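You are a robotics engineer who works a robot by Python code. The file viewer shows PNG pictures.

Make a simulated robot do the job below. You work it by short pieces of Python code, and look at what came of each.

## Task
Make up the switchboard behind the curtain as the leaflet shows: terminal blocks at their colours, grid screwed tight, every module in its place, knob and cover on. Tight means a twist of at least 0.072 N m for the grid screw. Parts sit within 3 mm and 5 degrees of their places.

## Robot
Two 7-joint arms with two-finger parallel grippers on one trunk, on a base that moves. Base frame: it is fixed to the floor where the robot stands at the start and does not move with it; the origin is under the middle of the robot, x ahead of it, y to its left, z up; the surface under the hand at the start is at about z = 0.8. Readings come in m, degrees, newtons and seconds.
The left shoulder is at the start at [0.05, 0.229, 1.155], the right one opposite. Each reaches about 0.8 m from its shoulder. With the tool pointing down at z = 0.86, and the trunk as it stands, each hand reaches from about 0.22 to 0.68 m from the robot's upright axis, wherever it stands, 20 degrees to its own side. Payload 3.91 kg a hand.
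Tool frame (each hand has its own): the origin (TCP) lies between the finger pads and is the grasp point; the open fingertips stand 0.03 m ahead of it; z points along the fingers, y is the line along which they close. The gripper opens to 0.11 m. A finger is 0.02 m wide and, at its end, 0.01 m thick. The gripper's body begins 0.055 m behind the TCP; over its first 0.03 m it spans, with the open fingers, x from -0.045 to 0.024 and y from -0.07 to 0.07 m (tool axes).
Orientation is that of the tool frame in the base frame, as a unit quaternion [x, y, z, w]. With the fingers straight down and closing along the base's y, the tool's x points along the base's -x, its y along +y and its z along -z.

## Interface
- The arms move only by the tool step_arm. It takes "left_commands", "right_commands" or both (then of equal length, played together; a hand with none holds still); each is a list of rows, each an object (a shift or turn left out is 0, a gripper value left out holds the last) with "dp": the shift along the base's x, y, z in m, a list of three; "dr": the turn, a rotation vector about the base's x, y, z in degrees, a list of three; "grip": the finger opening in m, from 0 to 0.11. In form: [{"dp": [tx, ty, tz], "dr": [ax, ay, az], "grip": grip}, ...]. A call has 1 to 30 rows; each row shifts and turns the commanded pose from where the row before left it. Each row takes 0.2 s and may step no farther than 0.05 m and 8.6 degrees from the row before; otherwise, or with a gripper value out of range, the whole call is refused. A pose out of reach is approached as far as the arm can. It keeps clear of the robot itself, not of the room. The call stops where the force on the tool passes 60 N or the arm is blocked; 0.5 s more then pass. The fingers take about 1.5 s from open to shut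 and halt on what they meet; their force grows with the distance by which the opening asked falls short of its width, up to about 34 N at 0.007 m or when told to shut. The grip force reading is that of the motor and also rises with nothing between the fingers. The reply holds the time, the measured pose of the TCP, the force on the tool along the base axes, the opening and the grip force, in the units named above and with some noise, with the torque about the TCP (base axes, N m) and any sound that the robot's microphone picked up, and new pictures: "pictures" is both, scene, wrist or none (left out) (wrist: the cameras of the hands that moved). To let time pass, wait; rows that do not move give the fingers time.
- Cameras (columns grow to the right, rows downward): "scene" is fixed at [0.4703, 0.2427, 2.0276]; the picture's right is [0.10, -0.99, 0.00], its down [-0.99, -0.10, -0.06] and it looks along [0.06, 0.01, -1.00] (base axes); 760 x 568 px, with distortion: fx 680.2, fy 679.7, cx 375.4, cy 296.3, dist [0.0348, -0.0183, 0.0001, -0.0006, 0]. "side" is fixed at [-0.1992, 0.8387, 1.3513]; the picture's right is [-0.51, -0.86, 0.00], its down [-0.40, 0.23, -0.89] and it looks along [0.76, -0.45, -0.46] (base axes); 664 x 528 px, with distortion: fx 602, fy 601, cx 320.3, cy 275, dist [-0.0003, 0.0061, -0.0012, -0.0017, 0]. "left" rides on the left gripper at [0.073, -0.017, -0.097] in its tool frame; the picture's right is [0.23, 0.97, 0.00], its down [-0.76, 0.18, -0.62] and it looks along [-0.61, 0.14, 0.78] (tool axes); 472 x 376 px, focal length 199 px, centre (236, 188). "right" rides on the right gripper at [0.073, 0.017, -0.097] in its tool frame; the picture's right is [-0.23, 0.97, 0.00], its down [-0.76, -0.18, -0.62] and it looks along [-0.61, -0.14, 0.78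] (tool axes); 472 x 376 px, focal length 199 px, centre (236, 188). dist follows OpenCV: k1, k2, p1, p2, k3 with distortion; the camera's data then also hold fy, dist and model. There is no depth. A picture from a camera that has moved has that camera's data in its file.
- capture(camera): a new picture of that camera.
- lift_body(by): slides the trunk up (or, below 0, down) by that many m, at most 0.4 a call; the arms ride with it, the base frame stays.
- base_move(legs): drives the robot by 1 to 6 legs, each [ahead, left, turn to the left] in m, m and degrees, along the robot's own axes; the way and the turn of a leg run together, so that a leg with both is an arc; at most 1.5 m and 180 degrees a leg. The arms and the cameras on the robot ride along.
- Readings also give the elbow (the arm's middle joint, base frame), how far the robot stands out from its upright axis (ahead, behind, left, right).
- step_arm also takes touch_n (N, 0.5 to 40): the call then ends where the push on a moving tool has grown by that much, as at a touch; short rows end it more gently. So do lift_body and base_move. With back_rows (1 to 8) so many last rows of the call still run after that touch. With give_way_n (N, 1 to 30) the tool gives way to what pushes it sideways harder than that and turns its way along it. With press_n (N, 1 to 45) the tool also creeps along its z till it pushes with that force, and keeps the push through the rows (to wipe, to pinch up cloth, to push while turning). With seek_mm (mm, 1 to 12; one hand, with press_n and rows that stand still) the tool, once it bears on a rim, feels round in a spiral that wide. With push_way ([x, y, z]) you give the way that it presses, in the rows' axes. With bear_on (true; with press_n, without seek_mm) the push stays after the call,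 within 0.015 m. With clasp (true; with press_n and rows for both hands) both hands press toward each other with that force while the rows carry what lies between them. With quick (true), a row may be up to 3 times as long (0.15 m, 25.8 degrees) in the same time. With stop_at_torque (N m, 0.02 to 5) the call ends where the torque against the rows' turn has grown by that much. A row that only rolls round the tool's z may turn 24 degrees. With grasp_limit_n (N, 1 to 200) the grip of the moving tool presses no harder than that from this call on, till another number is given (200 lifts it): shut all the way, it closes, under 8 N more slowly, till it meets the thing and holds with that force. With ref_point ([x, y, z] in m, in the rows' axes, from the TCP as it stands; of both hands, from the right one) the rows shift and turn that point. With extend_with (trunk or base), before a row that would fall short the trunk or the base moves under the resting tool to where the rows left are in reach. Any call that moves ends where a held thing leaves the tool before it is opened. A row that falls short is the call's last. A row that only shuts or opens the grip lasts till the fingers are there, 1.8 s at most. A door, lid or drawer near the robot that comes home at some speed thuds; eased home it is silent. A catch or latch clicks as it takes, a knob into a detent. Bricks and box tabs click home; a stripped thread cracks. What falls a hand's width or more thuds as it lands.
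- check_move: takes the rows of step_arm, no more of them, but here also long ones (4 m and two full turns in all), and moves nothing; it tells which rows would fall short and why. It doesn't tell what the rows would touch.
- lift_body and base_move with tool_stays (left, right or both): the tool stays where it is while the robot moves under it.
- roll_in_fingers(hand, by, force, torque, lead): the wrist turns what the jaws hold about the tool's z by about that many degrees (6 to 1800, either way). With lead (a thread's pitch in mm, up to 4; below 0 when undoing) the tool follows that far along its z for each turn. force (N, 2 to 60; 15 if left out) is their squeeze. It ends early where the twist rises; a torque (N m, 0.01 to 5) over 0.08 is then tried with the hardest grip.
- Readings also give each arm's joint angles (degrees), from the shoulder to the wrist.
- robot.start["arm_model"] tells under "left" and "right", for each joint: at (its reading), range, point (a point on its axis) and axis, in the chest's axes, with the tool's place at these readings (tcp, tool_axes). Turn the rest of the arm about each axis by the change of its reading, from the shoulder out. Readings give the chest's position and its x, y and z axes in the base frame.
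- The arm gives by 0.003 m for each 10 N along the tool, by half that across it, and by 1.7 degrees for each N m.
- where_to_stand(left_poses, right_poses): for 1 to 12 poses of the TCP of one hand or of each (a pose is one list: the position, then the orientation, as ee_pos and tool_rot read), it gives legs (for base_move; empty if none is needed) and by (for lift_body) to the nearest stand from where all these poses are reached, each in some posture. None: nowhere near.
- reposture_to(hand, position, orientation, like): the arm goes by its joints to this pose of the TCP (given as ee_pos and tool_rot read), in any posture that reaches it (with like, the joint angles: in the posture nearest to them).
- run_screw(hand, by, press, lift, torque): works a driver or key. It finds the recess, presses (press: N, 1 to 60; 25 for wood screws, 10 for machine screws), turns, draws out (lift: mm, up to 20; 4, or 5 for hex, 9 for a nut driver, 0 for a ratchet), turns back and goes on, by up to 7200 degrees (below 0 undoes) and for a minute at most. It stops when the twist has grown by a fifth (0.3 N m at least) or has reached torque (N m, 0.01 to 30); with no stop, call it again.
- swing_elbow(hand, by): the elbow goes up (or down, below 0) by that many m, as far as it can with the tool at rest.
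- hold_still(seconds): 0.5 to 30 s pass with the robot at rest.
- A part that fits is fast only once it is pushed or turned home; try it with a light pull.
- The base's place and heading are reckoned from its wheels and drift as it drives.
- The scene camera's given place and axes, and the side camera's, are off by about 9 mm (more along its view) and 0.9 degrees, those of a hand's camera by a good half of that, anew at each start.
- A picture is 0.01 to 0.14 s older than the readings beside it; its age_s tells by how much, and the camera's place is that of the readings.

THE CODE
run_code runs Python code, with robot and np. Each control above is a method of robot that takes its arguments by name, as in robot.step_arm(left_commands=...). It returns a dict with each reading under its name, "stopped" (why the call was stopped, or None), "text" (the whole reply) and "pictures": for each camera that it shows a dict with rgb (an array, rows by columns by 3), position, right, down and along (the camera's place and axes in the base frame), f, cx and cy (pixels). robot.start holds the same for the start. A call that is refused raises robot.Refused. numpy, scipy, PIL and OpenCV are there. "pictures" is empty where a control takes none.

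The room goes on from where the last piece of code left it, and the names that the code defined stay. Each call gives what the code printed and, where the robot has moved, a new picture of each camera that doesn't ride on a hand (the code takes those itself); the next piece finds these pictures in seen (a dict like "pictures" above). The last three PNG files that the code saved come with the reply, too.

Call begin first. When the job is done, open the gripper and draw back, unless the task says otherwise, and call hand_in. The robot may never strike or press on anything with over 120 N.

Request:
begin()

```text
The code runs in /workdir/runs/start0.
time_s: 0.0
left_ee_pos: [0.3042, 0.4005, 1.1462]
left_tool_rot: [-0.001, 1.0, 0.0, 0.0]
left_contact_force: [-0.4, 0.5, 0.1]
left_wrist_torque: [0.03, -0.04, 0.01]
left_finger_gap: 0.1099
left_gripper_force: 0.0
left_joint angles: [17.8, 112.9, 4.1, 116.2, 120.1, -99.5, 26.0]
left_elbow: [0.0318, 0.515, 1.274]
right_ee_pos: [0.4145, 0.0368, 1.1462]
right_tool_rot: [-0.001, 1.0, 0.001, 0.001]
right_contact_force: [-0.2, -0.6, 0.1]
right_wrist_torque: [0.0, -0.02, -0.02]
right_finger_gap: 0.1101
right_gripper_force: 0.0
right_joint angles: [108.2, 6.5, -79.2, 82.2, -73.3, 104.5, -100.5]
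right_elbow: [0.3449, -0.2428, 1.2568]
trunk travel left (down, up): [-0.375, 0.128]
robot x, y, heading: [0.003, -0.0035, -0.3]
stands out: [0.46, 0.295, 0.585, 0.305]
chest position: [-0.0012, 0.0007, 1.155]
chest axes: [[1.0, 0.0, 0.0], [0.0, 1.0, 0.0], [0.0, 0.0, 1.0]]
at 0 s; pictures: scene, side
```

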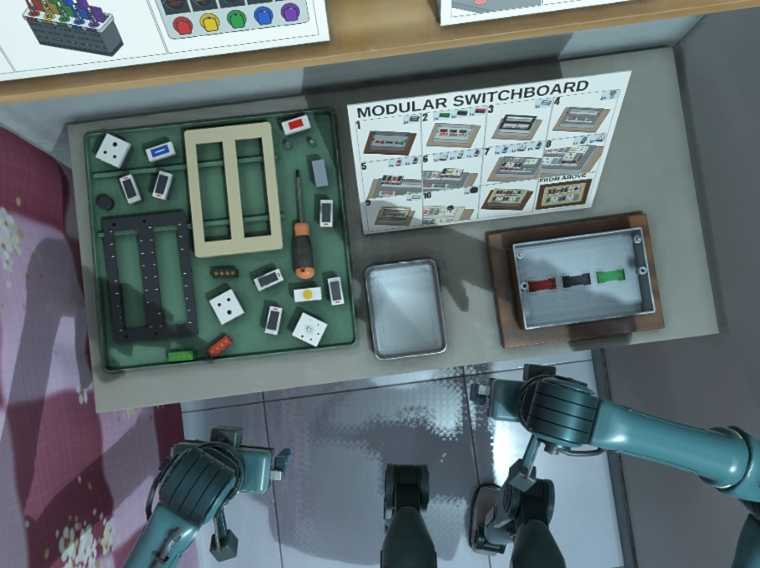

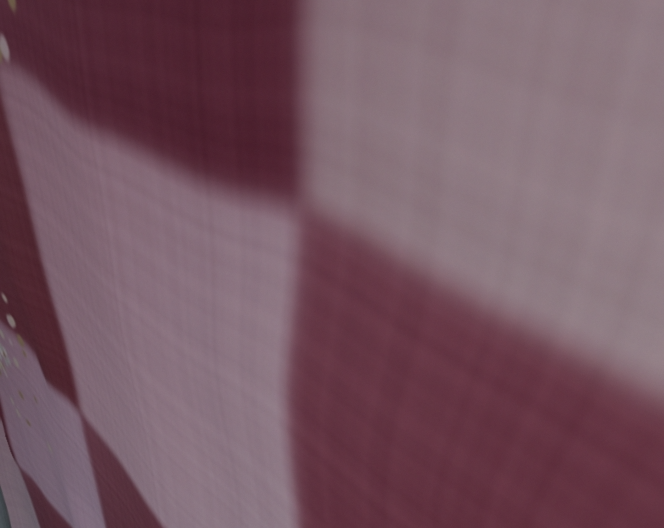

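```python
import cv2, json
from PIL import Image
print(robot.start.keys())
for k,v in robot.start.items():
    if k not in ('pictures','text'): print(k, v)
print(robot.start['pictures'].keys())
def save(p, name, box=None, s=1):
    im = p['rgb'] if isinstance(p, dict) else p
    if box: im = im[box[1]:box[3], box[0]:box[2]]
    if s!=1: im = cv2.resize(im, None, fx=s, fy=s, interpolation=cv2.INTER_CUBIC)
    Image.fromarray(im).save(name)
sc = robot.start['pictures']['scene']
print({k:v for k,v in sc.items() if k!='rgb'})
save(sc,'a.png',(340,60,640,245),5)
r = robot.capture(camera='left'); print(r['text']); L=r['pictures']['left']
r = robot.capture(camera='right'); R=r['pictures']['right']
save(np.hstack([L['rgb'],R['rgb']]),'b.png',None,2)
save(sc,'c.png',(70,95,370,385),4)
```

```text
dict_keys(['stopped', 'text', 'time_s', 'left_ee_pos', 'left_tool_rot', 'left_contact_force', 'left_wrist_torque', 'left_finger_gap', 'left_gripper_force', 'left_joint angles', 'left_elbow', 'right_ee_pos', 'right_tool_rot', 'right_contact_force', 'right_wrist_torque', 'right_finger_gap', 'right_gripper_force', 'right_joint angles', 'right_elbow', 'trunk travel left (down, up)', 'robot x, y, heading', 'stands out', 'chest position', 'chest axes', 'pictures', 'arm_model'])
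stopped None
time_s 0.0
left_ee_pos [0.3042, 0.4005, 1.1462]
left_tool_rot [-0.001, 1.0, 0.0, 0.0]
left_contact_force [-0.4, 0.5, 0.1]
left_wrist_torque [0.03, -0.04, 0.01]
left_finger_gap 0.1099
left_gripper_force 0.0
left_joint angles [17.8, 112.9, 4.1, 116.2, 120.1, -99.5, 26.0]
left_elbow [0.0318, 0.515, 1.274]
right_ee_pos [0.4145, 0.0368, 1.1462]
right_tool_rot [-0.001, 1.0, 0.001, 0.001]
right_contact_force [-0.2, -0.6, 0.1]
right_wrist_torque [0.0, -0.02, -0.02]
right_finger_gap 0.1101
right_gripper_force 0.0
right_joint angles [108.2, 6.5, -79.2, 82.2, -73.3, 104.5, -100.5]
right_elbow [0.3449, -0.2428, 1.2568]
trunk travel left (down, up) [-0.375, 0.128]
robot x, y, heading [0.003, -0.0035, -0.3]
stands out [0.46, 0.295, 0.585, 0.305]
chest position [-0.0012, 0.0007, 1.155]
chest axes [[1.0, 0.0, 0.0], [0.0, 1.0, 0.0], [0.0, 0.0, 1.0]]
arm_model {'left': {'at': [17.79, 112.91, 4.07, 116.22, 120.1, -99.49, 26.03], 'range': [[-66.0, 170.0], [-23.0, 147.0], [-147.0, 147.0], [2.0, 144.0], [-164.0, 164.0], [-115.0, 115.0], [-172.0, 172.0]], 'point': [[0.05, 0.1646, 0.0], [0.05, 0.229, 0.0], [0.0389, 0.3147, 0.0345], [0.0317, 0.514, 0.1223], [0.1229, 0.4888, 0.1481], [0.3038, 0.4008, 0.1818], [0.3038, 0.4008, 0.1268]], 'axis': [[0.0, -1.0, 0.0], [0.9522, 0.0, 0.3055], [0.119, -0.9211, -0.3707], [0.3484, 0.3884, -0.8531], [-0.8867, 0.4317, -0.1655], [-0.4377, -0.8991, -0.0002], [-0.0007, 0.0001, 1.0]], 'slides': [False, False, False, False, False, False, False], 'tcp': [0.3039, 0.4007, -0.0082], 'tool_axes': [[-1.0, -0.0013, -0.0007], [-0.0013, 1.0, -0.0001], [0.0007, -0.0001, -1.0]]}, 'right': {'at': [108.18, 6.51, -79.17, 82.19, -73.31, 104.53, -100.5], 'range': [[-66.0, 170.0], [-23.0, 147.0], [-147.0, 147.0], [2.0, 144.0], [-164.0, 164.0], [-115.0, 115.0], [-172.0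, 172.0]], 'point': [[0.05, -0.1646, 0.0], [0.05, -0.229, 0.0], [0.1378, -0.2395, 0.0288], [0.3436, -0.2446, 0.1004], [0.3789, -0.1582, 0.1303], [0.4146, 0.0359, 0.182], [0.4147, 0.036, 0.127]], 'axis': [[0.0, -1.0, 0.0], [0.3121, 0.0, -0.9501], [0.9439, -0.1134, 0.3101], [-0.3268, -0.1867, 0.9265], [0.175, 0.9514, 0.2534], [-0.9835, 0.181, -0.0005], [0.0009, 0.0025, -1.0]], 'slides': [False, False, False, False, False, False, False], 'tcp': [0.4148, 0.0364, -0.008], 'tool_axes': [[-1.0, -0.0013, -0.0009], [-0.0013, 1.0, 0.0025], [0.0009, 0.0025, -1.0]]}}
dict_keys(['scene', 'right', 'left', 'side'])
{'position': array([0.4703, 0.2427, 2.0276]), 'right': array([ 0.1026, -0.9947,  0.    ]), 'down': array([-0.9928, -0.1024, -0.0615]), 'along': array([ 0.0611,  0.0063, -0.9981]), 'f': 680.2, 'cx': 375.4, 'cy': 296.3, 'fy': 679.7, 'dist': array([ 0.0348, -0.0183,  0.0001, -0.0006,  0.    ]), 'model': 'radial', 'age_s': 0.05}
taken
at 0 s; pictures: a.png, b.png, c.png
```

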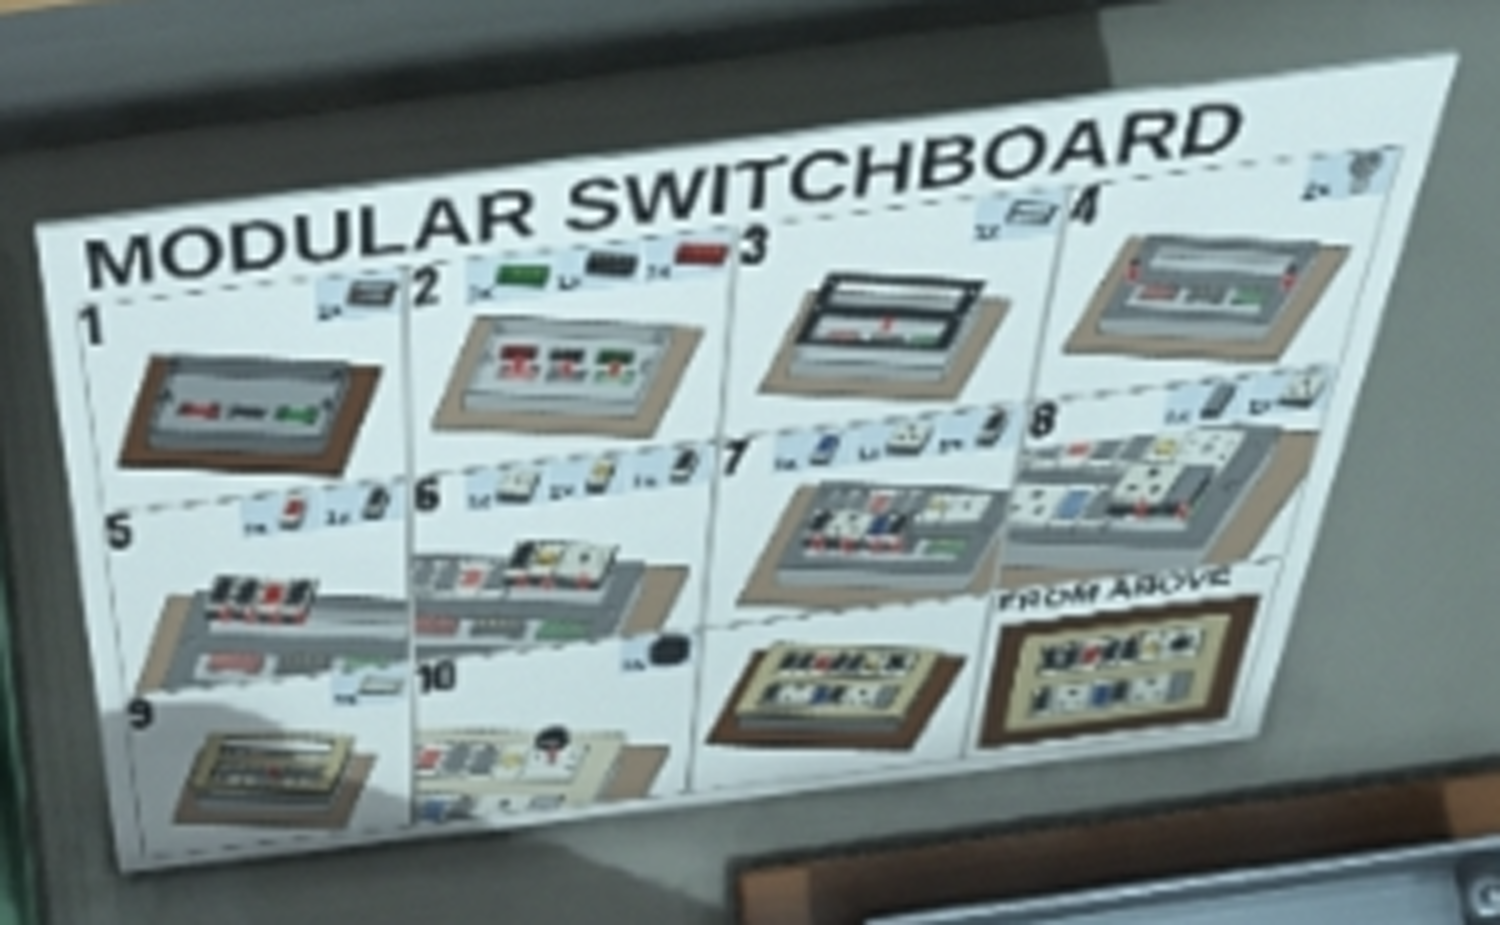

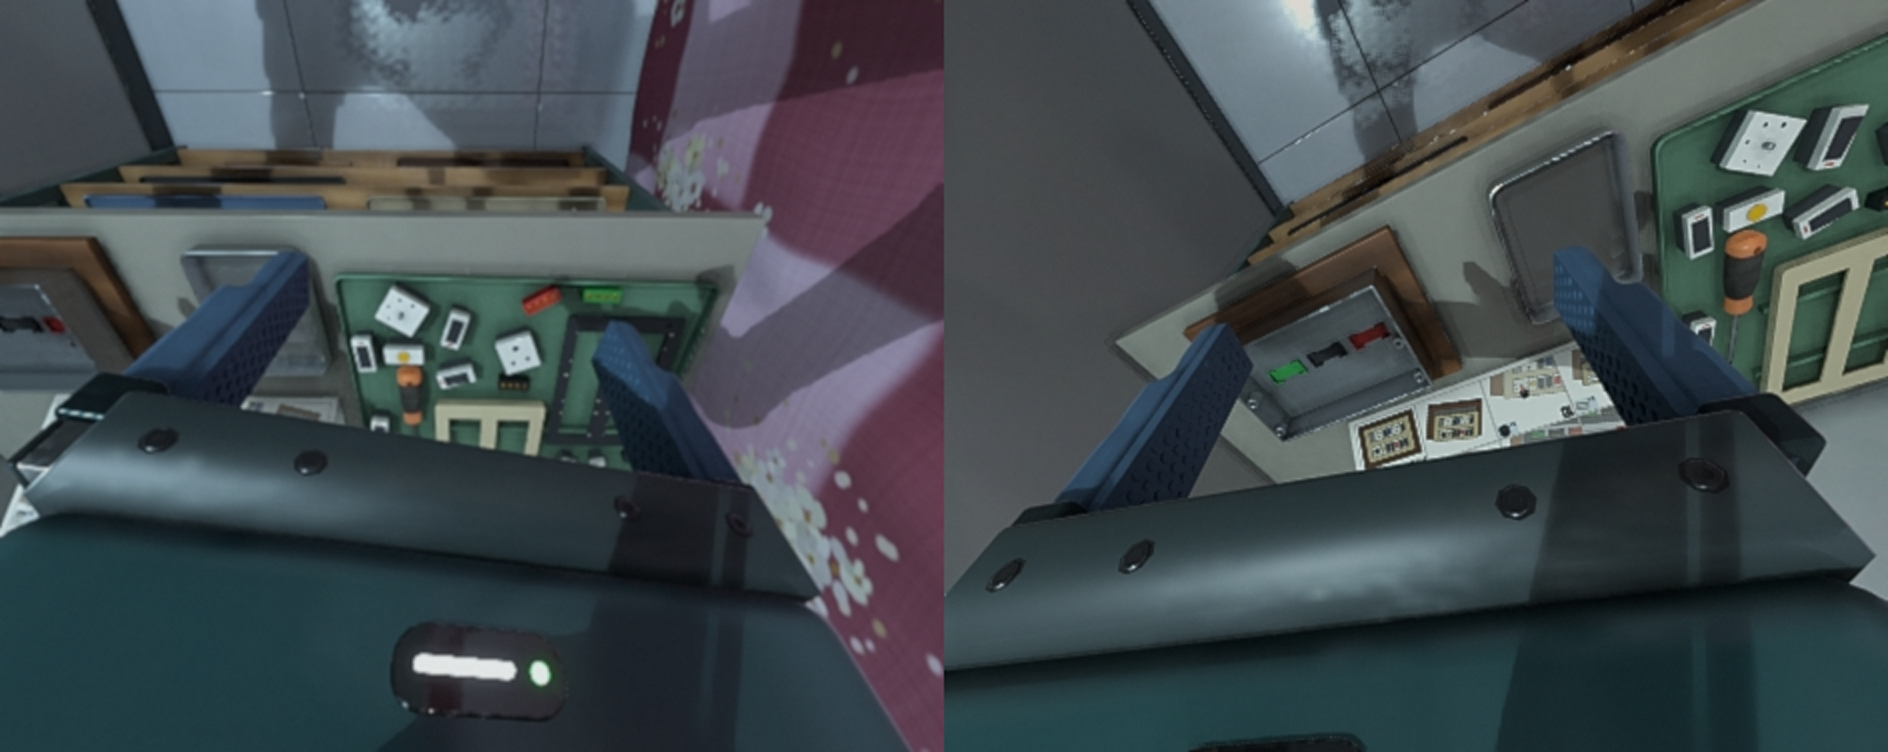

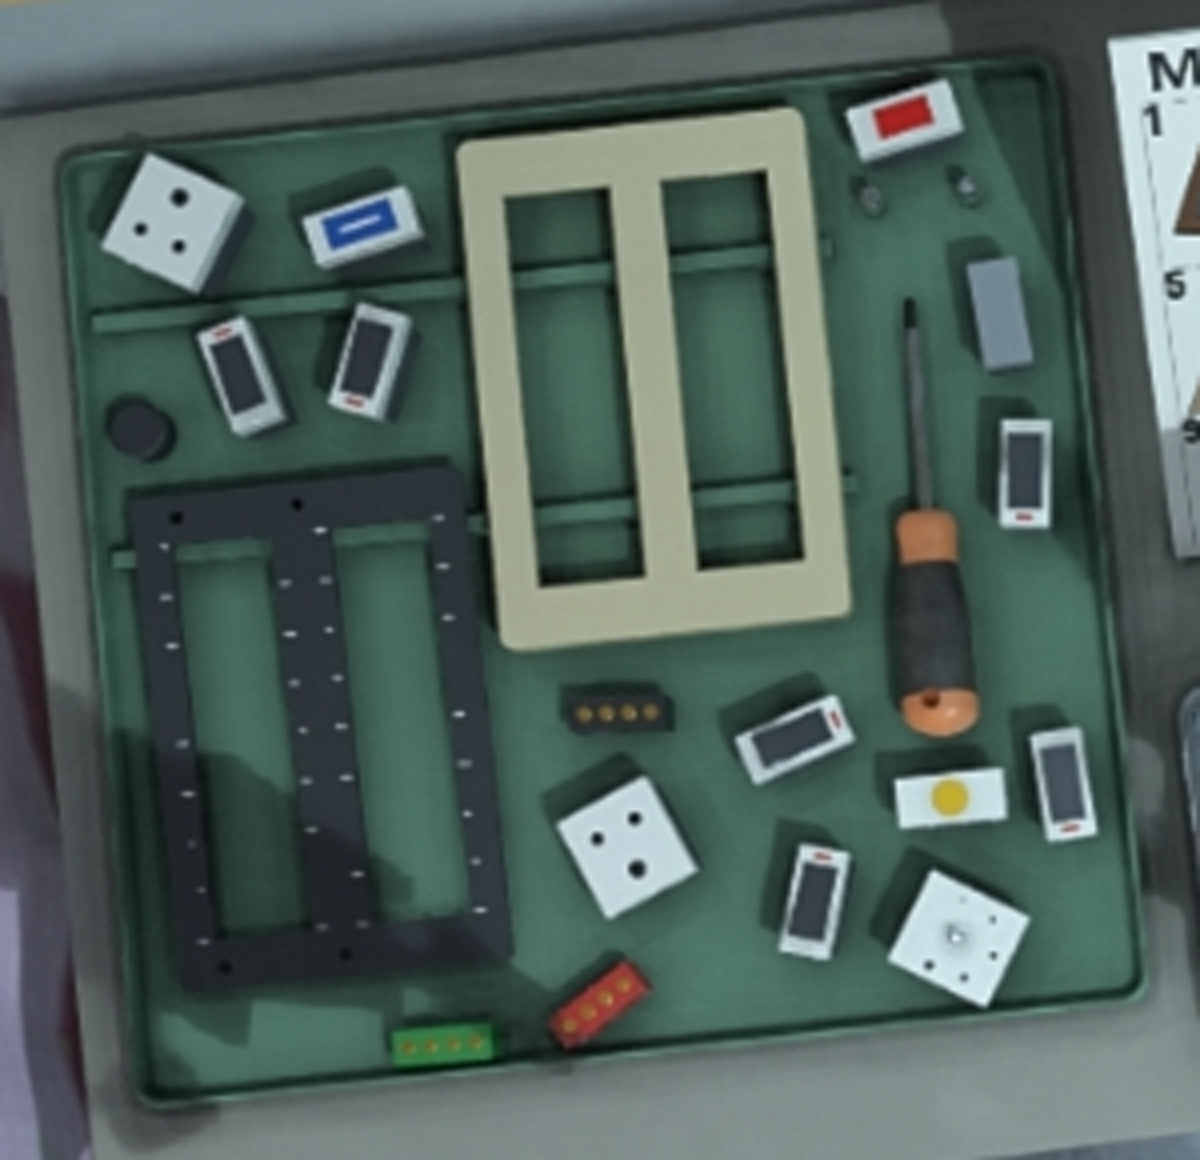

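```python
import time, datetime
from scipy.spatial.transform import Rotation as Rot
np.set_printoptions(precision=4, suppress=True, linewidth=160)
def camK(p):
    return np.array([[p['f'],0,p['cx']],[0,p.get('fy',p['f']),p['cy']],[0,0,1.]])
def camR(p):
    return np.array([p['right'],p['down'],p['along']],float)  # rows
def rays(p, uv):
    uv=np.array(uv,float).reshape(-1,1,2)
    n=cv2.undistortPoints(uv,camK(p),np.array(p.get('dist',np.zeros(5)),float)).reshape(-1,2)
    d=np.c_[n,np.ones(len(n))]@camR(p)
    return d/np.linalg.norm(d,axis=1)[:,None]
def bp(p, uv, z):
    d=rays(p,uv); o=np.array(p['position'],float)
    t=(z-o[2])/d[:,2]
    r=o+d*t[:,None]
    return r[0] if len(r)==1 else r
def proj(p, P):
    P=np.array(P,float).reshape(-1,3)
    c=(P-np.array(p['position']))@camR(p).T
    x=c[:,0]/c[:,2]; y=c[:,1]/c[:,2]
    k=np.array(p.get('dist',np.zeros(5)),float)
    r2=x*x+y*y; f=1+k[0]*r2+k[1]*r2*r2+k[4]*r2**3
    xd=x*f+2*k[2]*x*y+k[3]*(r2+2*x*x); yd=y*f+k[2]*(r2+2*y*y)+2*k[3]*x*y
    r=np.c_[p['f']*xd+p['cx'],p.get('fy',p['f'])*yd+p['cy']]
    return r[0] if len(r)==1 else r
def tri(obs):
    A=np.zeros((3,3));b=np.zeros(3)
    for p,uv in obs:
        d=rays(p,uv)[0];M=np.eye(3)-np.outer(d,d);A+=M;b+=M@np.array(p['position'])
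    X=np.linalg.solve(A,b)
    return X,[np.round(proj(p,X)-np.array(uv),1) for p,uv in obs]
for n,uv in dict(benchFL=(97,412),benchFR=(720,333),benchBL=(67,124),benchBR=(675,47),box=(583,277),trayFL=(106,372),trayBR=(333,108),leafBL=(364,234),leafBR=(591,207),steel=(405,308)).items():
    print(n,bp(sc,uv,0.8))
print({k:v for k,v in L.items() if k!='rgb'})
print({k:v for k,v in R.items() if k!='rgb'})
print(tri([(sc,(97,412)),(L,(384,107))]))
print(tri([(sc,(720,333)),(R,((1115-944)/2,340/2))]))
print(tri([(sc,(307,294.5)),(L,(202,178.5)),(R,((1757-944)/2,213/2))]))
save(sc,'a.png',(470,195,690,360),6)
save(sc,'b.png',None,2)
```

```text
benchFL [0.2896 0.7215 0.8   ]
benchFR [ 0.5433 -0.3699  0.8   ]
benchBL [0.8008 0.8412 0.8   ]
benchBR [ 1.0578 -0.2492  0.8   ]
box [ 0.6187 -0.1191  0.8   ]
trayFL [0.3613 0.7149 0.8   ]
trayBR [0.882  0.3633 0.8   ]
leafBL [0.6563 0.2827 0.8   ]
leafBR [ 0.7475 -0.1226  0.8   ]
steel [0.5299 0.1951 0.8   ]
{'position': array([0.2297, 0.3824, 1.2428]), 'right': array([-0.229 ,  0.9735, -0.0012]), 'down': array([0.7603, 0.1796, 0.6242]), 'along': array([ 0.6079,  0.1421, -0.7812]), 'f': 199.2, 'cx': 236.0, 'cy': 188.0, 'age_s': 0.043}
{'position': array([0.3419, 0.0532, 1.2439]), 'right': array([0.2269, 0.9739, 0.0019]), 'down': array([ 0.7619, -0.1787,  0.6227]), 'along': array([ 0.6067, -0.1397, -0.7825]), 'f': 199.2, 'cx': 236.0, 'cy': 188.0, 'age_s': 0.049}
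(array([0.2869, 0.7258, 0.792 ]), [array([-0.8,  0.8]), array([-0.9,  0.5])])
(array([ 0.5326, -0.3654,  0.8253]), [array([4.3, 5.7]), array([5.5, 1.9])])
(array([0.5382, 0.3664, 0.8281]), [array([ 2.7, -1.7]), array([ 0.5, -1.1]), array([ 2.9, -0.7])])
at 0 s; pictures: a.png, b.png
```

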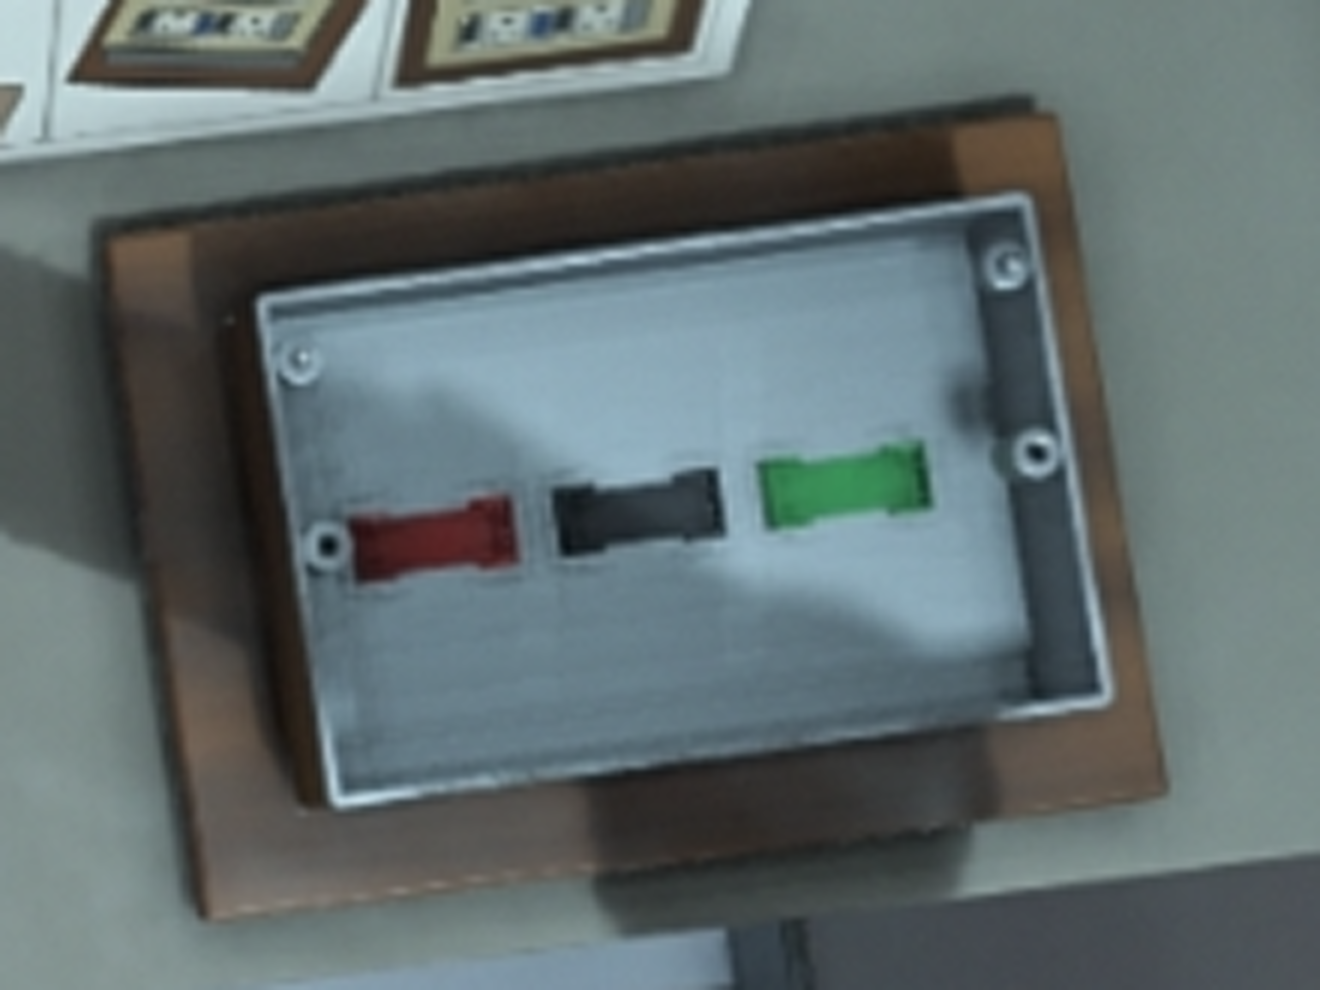

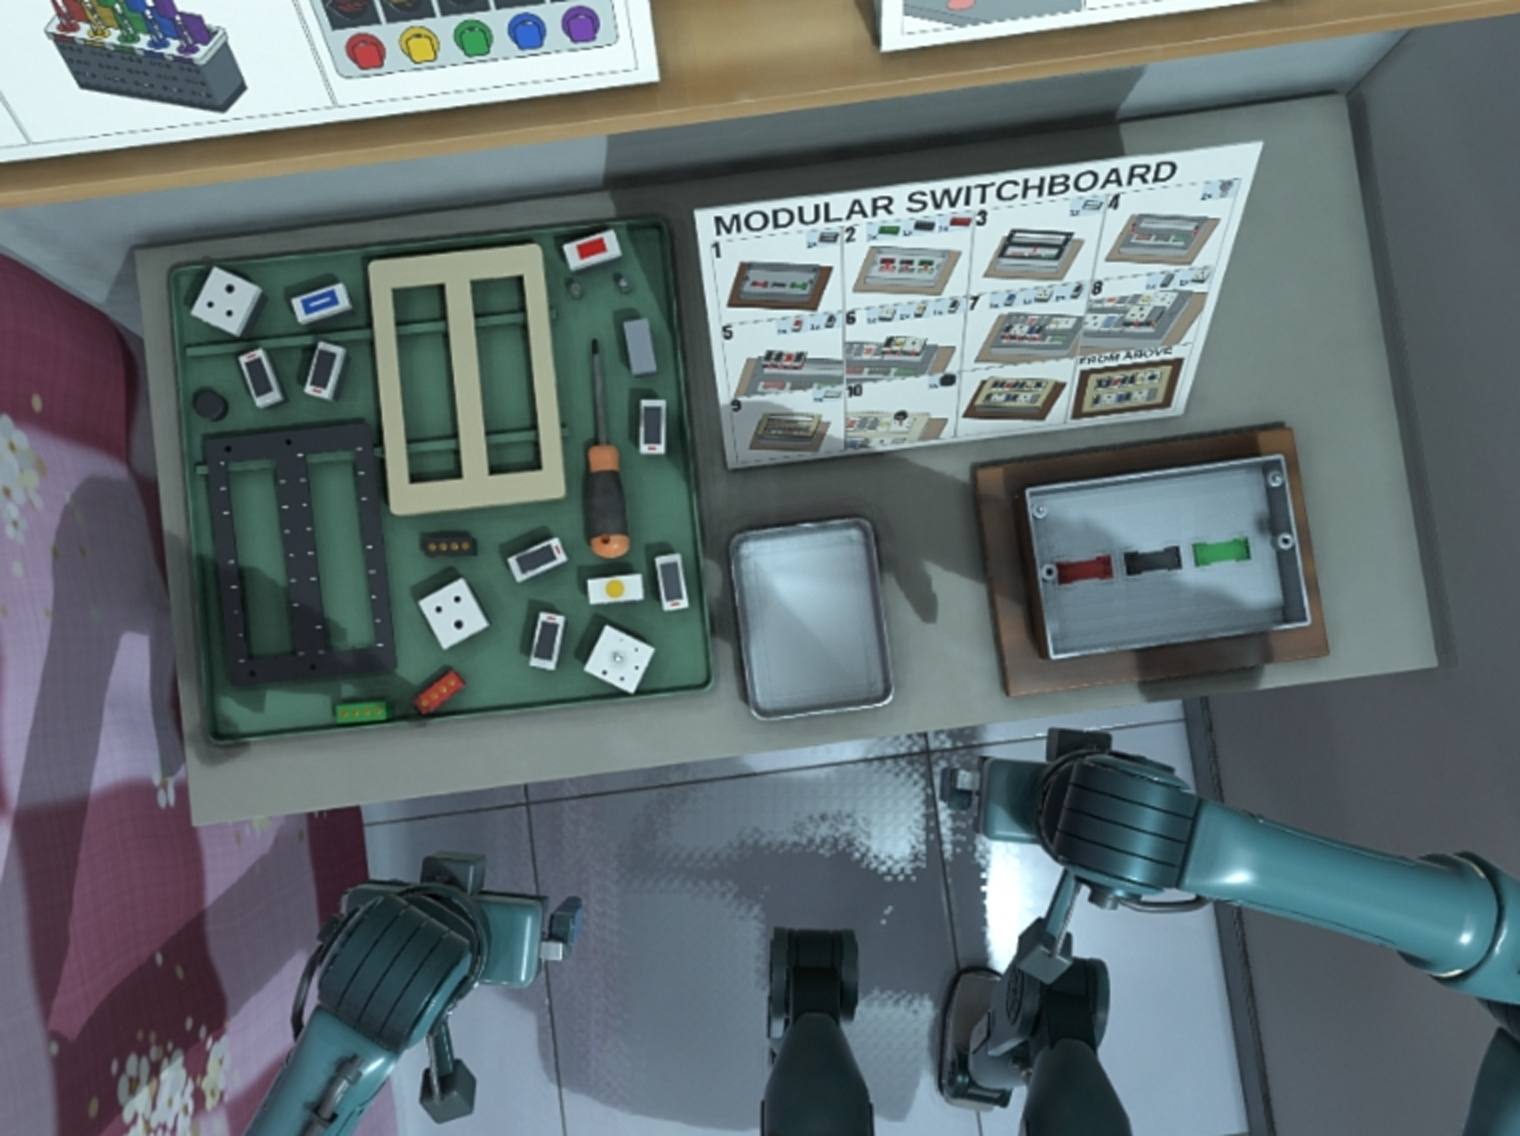

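```python
TH=np.radians(13.1)
RB=Rot.from_euler('z',TH).as_matrix()
def W(u,v=None,z=None):
    p=np.array(u,float) if v is None else np.array([u,v,z],float)
    return p@RB.T
def Bn(p): return np.array(p,float)@RB
R0=np.diag([-1.,1,-1])
def Rd(yaw=0,pitch=0,roll=0):
    # yaw (bench frame, deg); pitch>0 swings the fingers forward (tool -x side); roll about the forward axis
    return RB@Rot.from_euler('z',yaw,degrees=True).as_matrix()@Rot.from_euler('y',-pitch,degrees=True).as_matrix()@Rot.from_euler('x',roll,degrees=True).as_matrix()@R0
S={'r':robot.start}
def upd(r):
    S['r']=r; return r
def pose(h,r=None):
    r=r or S['r']
    return np.array(r[h+'_ee_pos'],float), Rot.from_quat(r[h+'_tool_rot']).as_matrix()
def ypr(Rm):
    M=RB.T@Rm@R0.T
    y,p,r=Rot.from_matrix(M).as_euler('ZYX',degrees=True)
    return np.array([y,-p,r])
def show(h,r=None):
    r=r or S['r']; p,Rm=pose(h,r)
    print(h,'B',Bn(p),'ypr',np.round(ypr(Rm),1),'gap',r[h+'_finger_gap'],'gf',r[h+'_gripper_force'],'F',np.round(Bn(r[h+'_contact_force']),1),'T',np.round(Bn(r[h+'_wrist_torque']),2),'elb',np.round(Bn(r[h+'_elbow']),3),'q',r[h+'_joint angles'],'stop',r['stopped'])
def mkrows(dp,rv,step=0.03,astep=7,nmin=1,grip=None):
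    n=max(nmin,int(np.ceil(np.linalg.norm(dp)/step)),int(np.ceil(np.linalg.norm(rv)/astep)))
    rows=[{'dp':(np.array(dp)/n).tolist(),'dr':(np.array(rv)/n).tolist()} for i in range(n)]
    if grip is not None:
        for x in rows: x['grip']=float(grip)
    return rows
def step(h,rows,**kw):
    r=None
    for i in range(0,len(rows),30):
        r=upd(robot.step_arm(**{h+'_commands':rows[i:i+30]},**kw))
        if r['stopped']: print('STOPPED',r['stopped']); break
    return r
def delta(h,p,Rm):
    p0,Rc=pose(h)
    dp=np.zeros(3) if p is None else np.array(p)-p0
    rv=np.zeros(3) if Rm is None else Rot.from_matrix(Rm@Rc.T).as_rotvec(degrees=True)
    return dp,rv
def go(h,pB=None,Rm=None,step_=0.03,astep=7,grip=None,**kw):
    dp,rv=delta(h,None if pB is None else W(pB),Rm)
    return step(h,mkrows(dp,rv,step_,astep,grip=grip),**kw)
def chk(h,pB=None,Rm=None):
    dp,rv=delta(h,None if pB is None else W(pB),Rm)
    return robot.check_move(**{h+'_commands':mkrows(dp,rv,0.05,15)[:30]})['text']
def cap(c):
    r=robot.capture(camera=c); return r['pictures'][c]
print(chk('right',Bn([0.5,0.04,1.15]),Rd(0,50)))
r=go('right',Bn([0.5,0.04,1.15]),Rd(0,50)); print(r['text'])
show('right')
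r=robot.capture(camera='right'); print(r.keys()); R1=r['pictures']['right']
save(R1['rgb'][::-1,::-1],'a.png',None,3)
```

```text
every row is in reach
time_s: 2.1
left_ee_pos: [0.3043, 0.4004, 1.1463]
left_tool_rot: [-0.001, 1.0, 0.0, 0.0]
left_contact_force: [-1.4, -0.1, 0.6]
left_wrist_torque: [-0.01, -0.02, -0.03]
left_finger_gap: 0.1099
left_gripper_force: 0.0
left_joint angles: [17.8, 112.9, 4.1, 116.2, 120.1, -99.5, 26.0]
left_elbow: [0.0318, 0.515, 1.274]
right_ee_pos: [0.4995, 0.0393, 1.1507]
right_tool_rot: [-0.105, 0.9, 0.051, 0.42]
right_contact_force: [0.1, -0.4, -0.3]
right_wrist_torque: [0.02, -0.01, 0.03]
right_finger_gap: 0.1101
right_gripper_force: 0.2
right_joint angles: [113.2, 15.8, -92.3, 104.7, -116.7, 77.2, -98.5]
right_elbow: [0.3311, -0.2969, 1.276]
right joints allow a turn about the tool's z of: [310.0, -80.0]
trunk travel left (down, up): [-0.375, 0.128]
robot x, y, heading: [0.003, -0.0035, -0.3]
stands out: [0.543, 0.295, 0.585, 0.344]
chest position: [-0.0012, 0.0006, 1.1549]
chest axes: [[1.0, 0.0, 0.0], [0.0, 1.0, 0.0001], [0.0, -0.0001, 1.0]]
right B [ 0.4954 -0.0749  1.1507] ypr [ 0.1 50.1  0.3] gap 0.1101 gf 0.2 F [ 0.  -0.4 -0.3] T [ 0.02 -0.01  0.03] elb [ 0.255 -0.364  1.276] q [113.2, 15.8, -92.3, 104.7, -116.7, 77.2, -98.5] stop None
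dict_keys(['stopped', 'text', 'taken', 'pictures'])
at 2 s; pictures: scene, side, a.png
```

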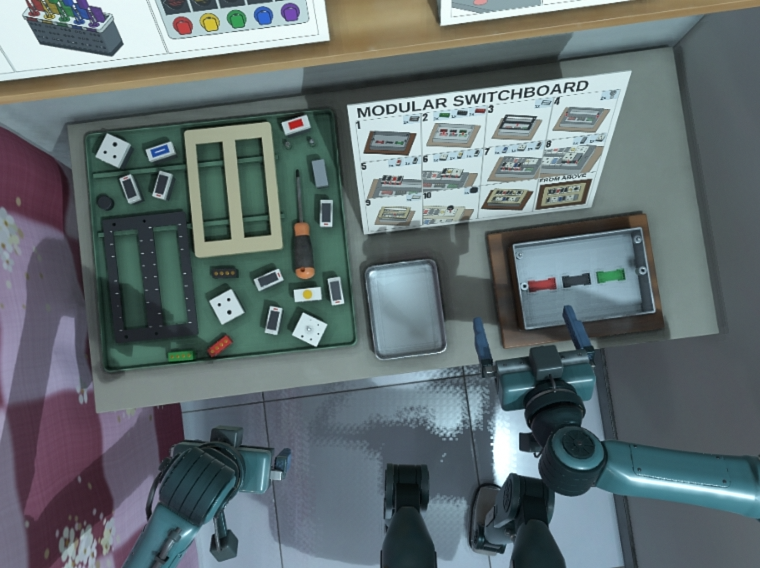

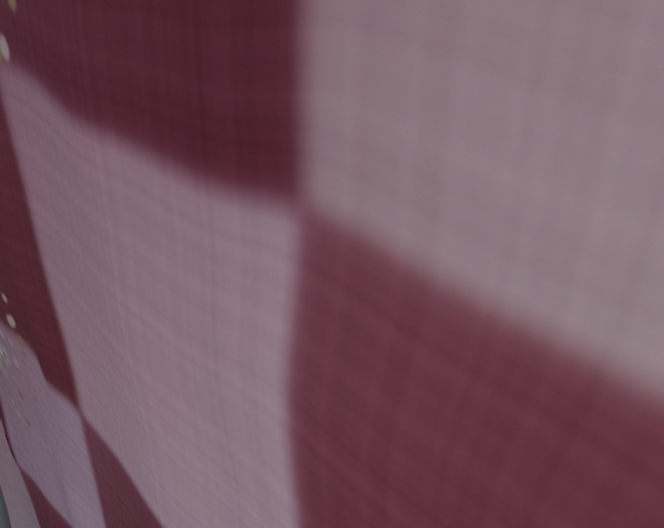

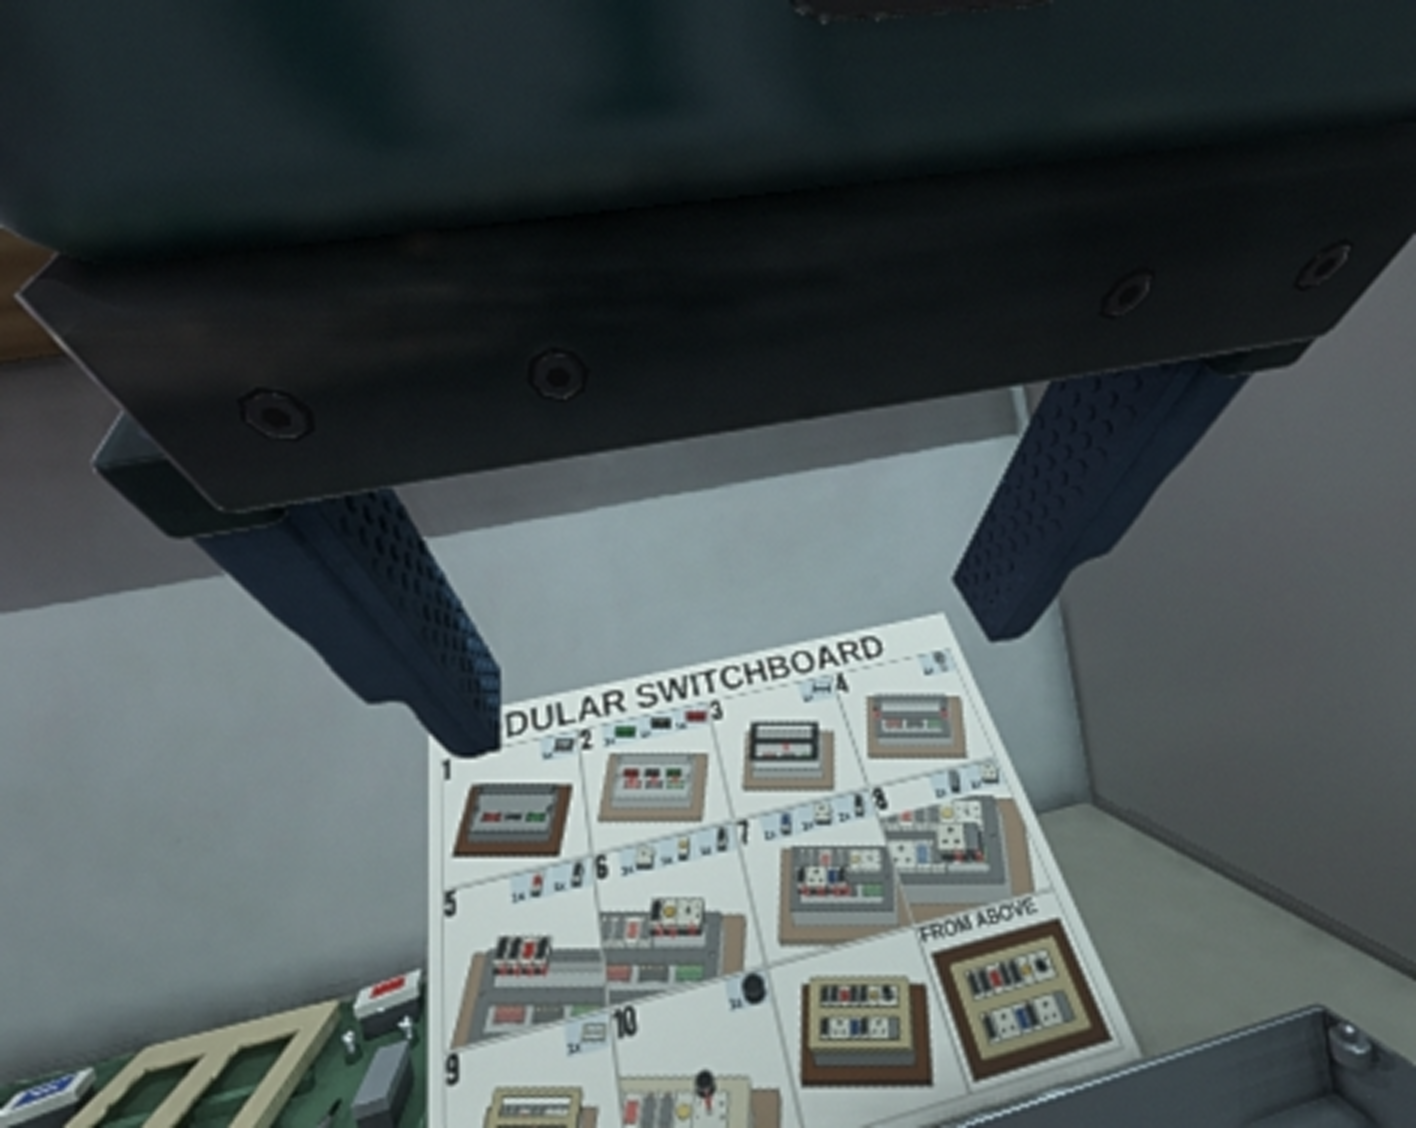

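```python
def unf(x,y,s=3): return (471.5-(x+0.5)/s+0.0,375.5-(y+0.5)/s+0.0)
def hit(p,uv,n,d):
    r=rays(p,uv); o=np.array(p['position']); t=(d-o@n)/(r@n); q=o+r*t[:,None]; return q[0] if len(q)==1 else q
print('shelf under at wall',Bn(hit(R1,unf(20,360),W(1,0,0),0.972)), Bn(hit(R1,unf(20,230),W(1,0,0),0.8)))
X,e=tri([(sc,(631.5,71)),(R1,unf(944,614))]); print('leaf TR',Bn(X),e)
X,e=tri([(sc,(675,47)),(R1,unf(1090,803))]); print('bench BR',Bn(X),e)
X,e=tri([(sc,(641,228)),(R1,unf(1322,1009))]); print('box BR',Bn(X),e)
X,e=tri([(sc,(296,124)),(R1,unf(388,987))]); print('red mod',Bn(X),e)
for z in (1.2,1.3,1.4,1.5): print(z,Bn(bp(sc,(375,57),z)))
pts=dict(sock1=(113,150),blue=(160,151),red=(296,124),screw1=(287,144),screw2=(311,141),knob=(105,202),grid=(149,277),cover=(234,189),green=(180,356),reg=(309,329),drv=(303,250))
for n,uv in pts.items(): print(n,Bn(bp(sc,uv,0.825)))
for uv in [(513,244),(641,228),(654,311),(523,329)]: print(Bn(bp(sc,uv,0.87)))
def P7(pB,Rm): return list(W(pB))+list(Rot.from_matrix(Rm).as_quat())
r=robot.where_to_stand(left_poses=[P7(Bn(bp(sc,pts[k],0.825))+[0,0,0.02],Rd(0)) for k in ('sock1','red','green','reg')],right_poses=[P7([0.57,-0.33,0.88],Rd(0)),P7([0.57,-0.15,0.88],Rd(90))])
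print(r['text'])
```

```text
shelf under at wall [0.972  0.4139 1.4119] [0.8    0.2625 1.416 ]
leaf TR [ 0.8463 -0.3018  1.0547] [array([9.9, 2.2]), array([ 5.5, -1.9])]
bench BR [ 0.9714 -0.5025  0.7889] [array([8.3, 2.5]), array([ 5. , -0.9])]
box BR [ 0.6368 -0.3582  0.8594] [array([6.4, 3.4]), array([10. ,  0.3])]
red mod [0.9187 0.2144 0.8203] [array([ 4.5, -3.3]), array([ 4.3, -2.7])]
1.2 [0.8591 0.0864 1.2   ]
1.3 [0.8173 0.0917 1.3   ]
1.4 [0.7754 0.0969 1.4   ]
1.5 [0.7336 0.1022 1.5   ]
sock1 [0.9048 0.5518 0.825 ]
blue [0.8929 0.4694 0.825 ]
red [0.9119 0.2229 0.825 ]
screw1 [0.8778 0.2432 0.825 ]
screw2 [0.8779 0.2    0.825 ]
knob [0.8134 0.5757 0.825 ]
grid [0.6706 0.5131 0.825 ]
cover [0.8086 0.3466 0.825 ]
green [0.5253 0.474  0.825 ]
reg [0.5438 0.244  0.825 ]
drv [0.6845 0.2378 0.825 ]
[ 0.6432 -0.124   0.87  ]
[ 0.6428 -0.3439  0.87  ]
[ 0.4997 -0.3445  0.87  ]
[ 0.4971 -0.1208  0.87  ]
legs: None
by: None
at 2 s; pictures: scene, side
```

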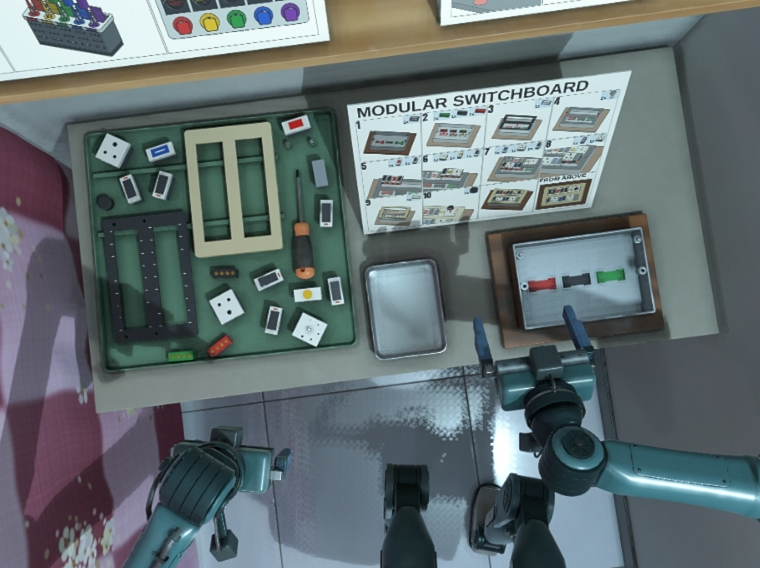

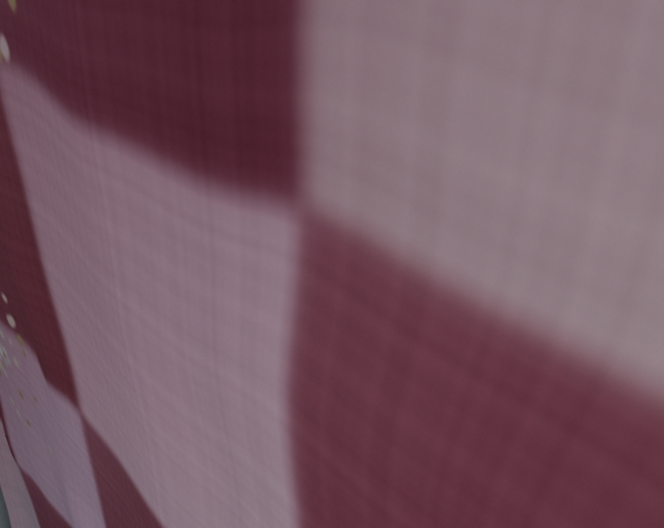

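```python
r=go('right',Bn([0.36,-0.14,1.04]),Rd(-13,10)); show('right')
r=go('left',Bn([0.35,0.24,1.02]),Rd(-13,10)); show('left')
print(r['stands out'])
r=upd(robot.swing_elbow(hand='left',by=-0.12)); show('left'); print(r['stands out'])
r=upd(robot.swing_elbow(hand='right',by=-0.12)); show('right'); print(r['stands out'])
r=upd(robot.lift_body(by=0.04)); print(r['text'])
```

```text
STOPPED stopped in row 9 (right hand): the arm was blocked (forearm on something outside); the commanded pose is now the measured one
right B [ 0.3415 -0.1827  1.0558] ypr [-10.3  14.7  -0. ] gap 0.1101 gf 0.0 F [ 0.2 -1.2 -0.1] T [0.16 0.02 0.05] elb [ 0.197 -0.461  1.233] q [107.8, 38.1, -91.4, 126.0, -87.7, 88.2, -94.7] stop stopped in row 9 (right hand): the arm was blocked (forearm on something outside); the commanded pose is now the measured one
left B [0.3932 0.1535 1.0208] ypr [-13.2  10.3  -0.1] gap 0.1099 gf 0.1 F [-0.7 -0.3  0.4] T [0.04 0.   0.02] elb [0.251 0.4   1.353] q [-23.1, 133.9, 24.7, 135.0, 107.0, -54.2, 61.5] stop None
[0.404, 0.295, 0.519, 0.462]
left B [0.3943 0.156  1.022 ] ypr [-13.1  10.2   0. ] gap 0.1099 gf 0.0 F [ 0.2  0.3 -0.4] T [ 0.01 -0.    0.  ] elb [0.284 0.452 1.238] q [-53.7, 115.0, 61.8, 135.0, 94.9, -79.4, 66.8] stop None
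[0.404, 0.295, 0.569, 0.462]
right B [ 0.3421 -0.1849  1.0552] ypr [-10.5  14.7   0.1] gap 0.1101 gf 0.0 F [-0.3 -0.3  0.3] T [-0.   -0.02  0.  ] elb [ 0.207 -0.458  1.202] q [98.7, 38.0, -82.1, 126.0, -91.2, 95.4, -94.9] stop stopped (right hand): the arm was blocked; the commanded pose is now the measured one
[0.404, 0.295, 0.568, 0.465]
time_s: 10.7
left_ee_pos: [0.3482, 0.2386, 1.0287]
left_tool_rot: [0.001, 0.996, -0.001, 0.09]
left_contact_force: [-0.6, 0.7, -0.5]
left_wrist_torque: [0.02, 0.01, 0.0]
left_finger_gap: 0.1099
left_gripper_force: 0.2
left_joint angles: [-54.3, 115.0, 63.2, 134.9, 95.1, -80.1, 66.8]
left_elbow: [0.1754, 0.5049, 1.242]
right_ee_pos: [0.3741, -0.1022, 1.0626]
right_tool_rot: [-0.023, 0.992, 0.004, 0.128]
right_contact_force: [-0.2, 0.7, -0.2]
right_wrist_torque: [0.0, 0.04, 0.03]
right_finger_gap: 0.1101
right_gripper_force: 0.2
right_joint angles: [98.8, 38.0, -81.6, 126.0, -91.0, 95.7, -94.9]
right_elbow: [0.3059, -0.4052, 1.2029]
the right forearm leant on something, up to 24 N
trunk travel left (down, up): [-0.383, 0.12]
robot x, y, heading: [0.0031, -0.0031, -0.2]
stands out: [0.403, 0.295, 0.568, 0.465]
chest position: [-0.0012, 0.0017, 1.1644]
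chest axes: [[1.0, 0.0014, 0.0003], [-0.0014, 1.0, -0.0012], [-0.0003, 0.0012, 1.0]]
hardest press of base, trunk or arm so far: 54 N
stops so far: 3
stopped: the arm was blocked (no touch is felt); the commanded pose is now the measured one
at 11 s; hardest press of base, trunk or arm so far: 54 N; pictures: scene, side
```

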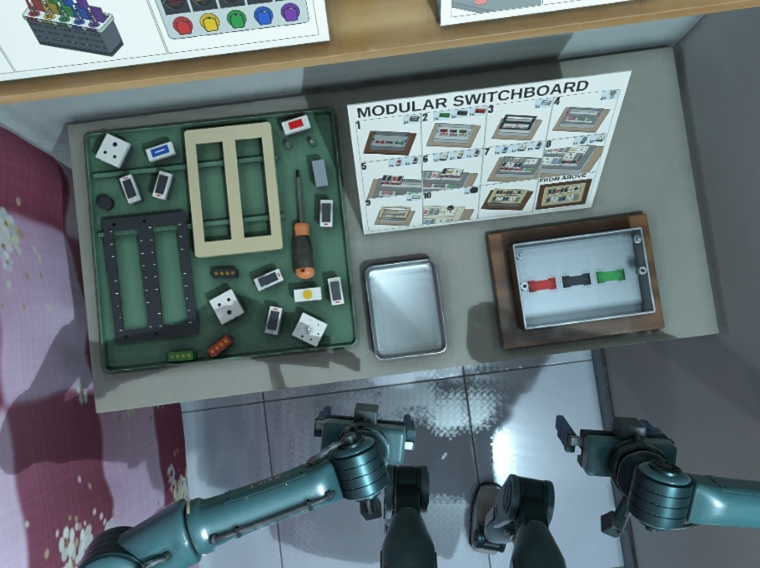

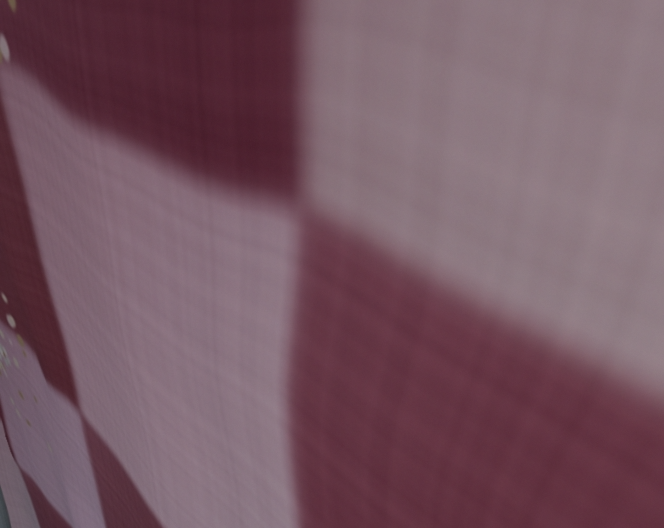

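```python
r=upd(robot.base_move(legs=[[-0.02,0.08,0]])); print(r['text'])
class Halt(Exception): pass
def step(h,rows,ok=False,**kw):
    r=None
    for i in range(0,len(rows),30):
        r=upd(robot.step_arm(**{h+'_commands':rows[i:i+30]},**kw))
        if r['stopped']:
            if ok: return r
            print(r['text']); raise Halt(r['stopped'])
    return r
AM=robot.start['arm_model']
def fk(h,q):
    m=AM[h]; Rm=np.eye(3); t=np.zeros(3); pts=[]
    for i in range(7):
        p=np.array(m['point'][i]); a=np.array(m['axis'][i]); a=a/np.linalg.norm(a)
        pts.append(Rm@p+t)
        Ri=Rot.from_rotvec(a*np.radians(q[i]-m['at'][i])).as_matrix()
        t=Rm@(p-Ri@p)+t; Rm=Rm@Ri
    return Rm@np.array(m['tcp'])+t, Rm@np.array(m['tool_axes']).T, np.array(pts)
def chest():
    r=S['r']; return np.array(r['chest position']), np.array(r['chest axes']).T
for h in ('left','right'):
    c,Rc=chest(); p,Rm,pts=fk(h,S['r'][h+'_joint angles']); print(c+Rc@p,pose(h)[0],c+Rc@pts[3],S['r'][h+'_elbow'],ypr(Rc@Rm),ypr(pose(h)[1]))
    print(fk(h,[0]*7)[2], fk(h,[0]*7)[1])
```

```text
time_s: 12.3
left_ee_pos: [0.3295, 0.3194, 1.0296]
left_tool_rot: [0.001, 0.996, 0.0, 0.09]
left_contact_force: [0.0, 0.0, -1.0]
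left_wrist_torque: [-0.02, 0.01, 0.01]
left_finger_gap: 0.1099
left_gripper_force: 0.0
left_joint angles: [-54.3, 114.9, 63.2, 134.9, 95.1, -80.1, 66.7]
left_elbow: [0.1524, 0.5819, 1.2434]
right_ee_pos: [0.3549, -0.0234, 1.0627]
right_tool_rot: [-0.022, 0.991, 0.005, 0.129]
right_contact_force: [0.0, 0.1, -0.9]
right_wrist_torque: [0.01, 0.04, -0.01]
right_finger_gap: 0.1101
right_gripper_force: 0.1
right_joint angles: [98.8, 38.0, -81.7, 126.0, -91.0, 95.7, -94.9]
right_elbow: [0.2851, -0.3254, 1.2049]
the right forearm leant on something, up to 9 N
trunk travel left (down, up): [-0.383, 0.12]
robot x, y, heading: [-0.0182, 0.0791, 0.2]
stands out: [0.403, 0.295, 0.567, 0.466]
chest position: [-0.02, 0.081, 1.1627]
chest axes: [[1.0, 0.0005, 0.0001], [-0.0005, 1.0, -0.0003], [-0.0001, 0.0003, 1.0]]
hardest press of base, trunk or arm so far: 54 N
stops so far: 3
[0.3292 0.3189 1.0296] [0.3295 0.3194 1.0296] [0.1542 0.5838 1.2409] [0.1524, 0.5819, 1.2434] [-13.2538  10.2494  -0.1293] [-13.216   10.3266   0.0105]
[[ 0.05    0.1646  0.    ]
 [ 0.05    0.229   0.    ]
 [ 0.05    0.229  -0.093 ]
 [ 0.07    0.229  -0.31  ]
 [ 0.05    0.2291 -0.406 ]
 [ 0.0499  0.2292 -0.61  ]
 [ 0.0499  0.2291 -0.665 ]] [[-1.     -0.0002 -0.0001]
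 [-0.0002  1.      0.0001]
 [ 0.0001  0.0001 -1.    ]]
[ 0.3542 -0.0234  1.0619] [ 0.3549 -0.0234  1.0627] [ 0.2833 -0.3231  1.205 ] [0.2851, -0.3254, 1.2049] [-10.4701  14.7302   0.1168] [-10.5892  14.8385   0.2512]
[[ 0.05   -0.1646  0.    ]
 [ 0.05   -0.229   0.    ]
 [ 0.05   -0.229  -0.093 ]
 [ 0.07   -0.229  -0.31  ]
 [ 0.0501 -0.229  -0.406 ]
 [ 0.0501 -0.229  -0.61  ]
 [ 0.0501 -0.229  -0.665 ]] [[-1.     -0.0001  0.0001]
 [-0.0001  1.     -0.0001]
 [-0.0001 -0.0001 -1.    ]]
at 12 s; hardest press of base, trunk or arm so far: 54 N; pictures: scene, side
```

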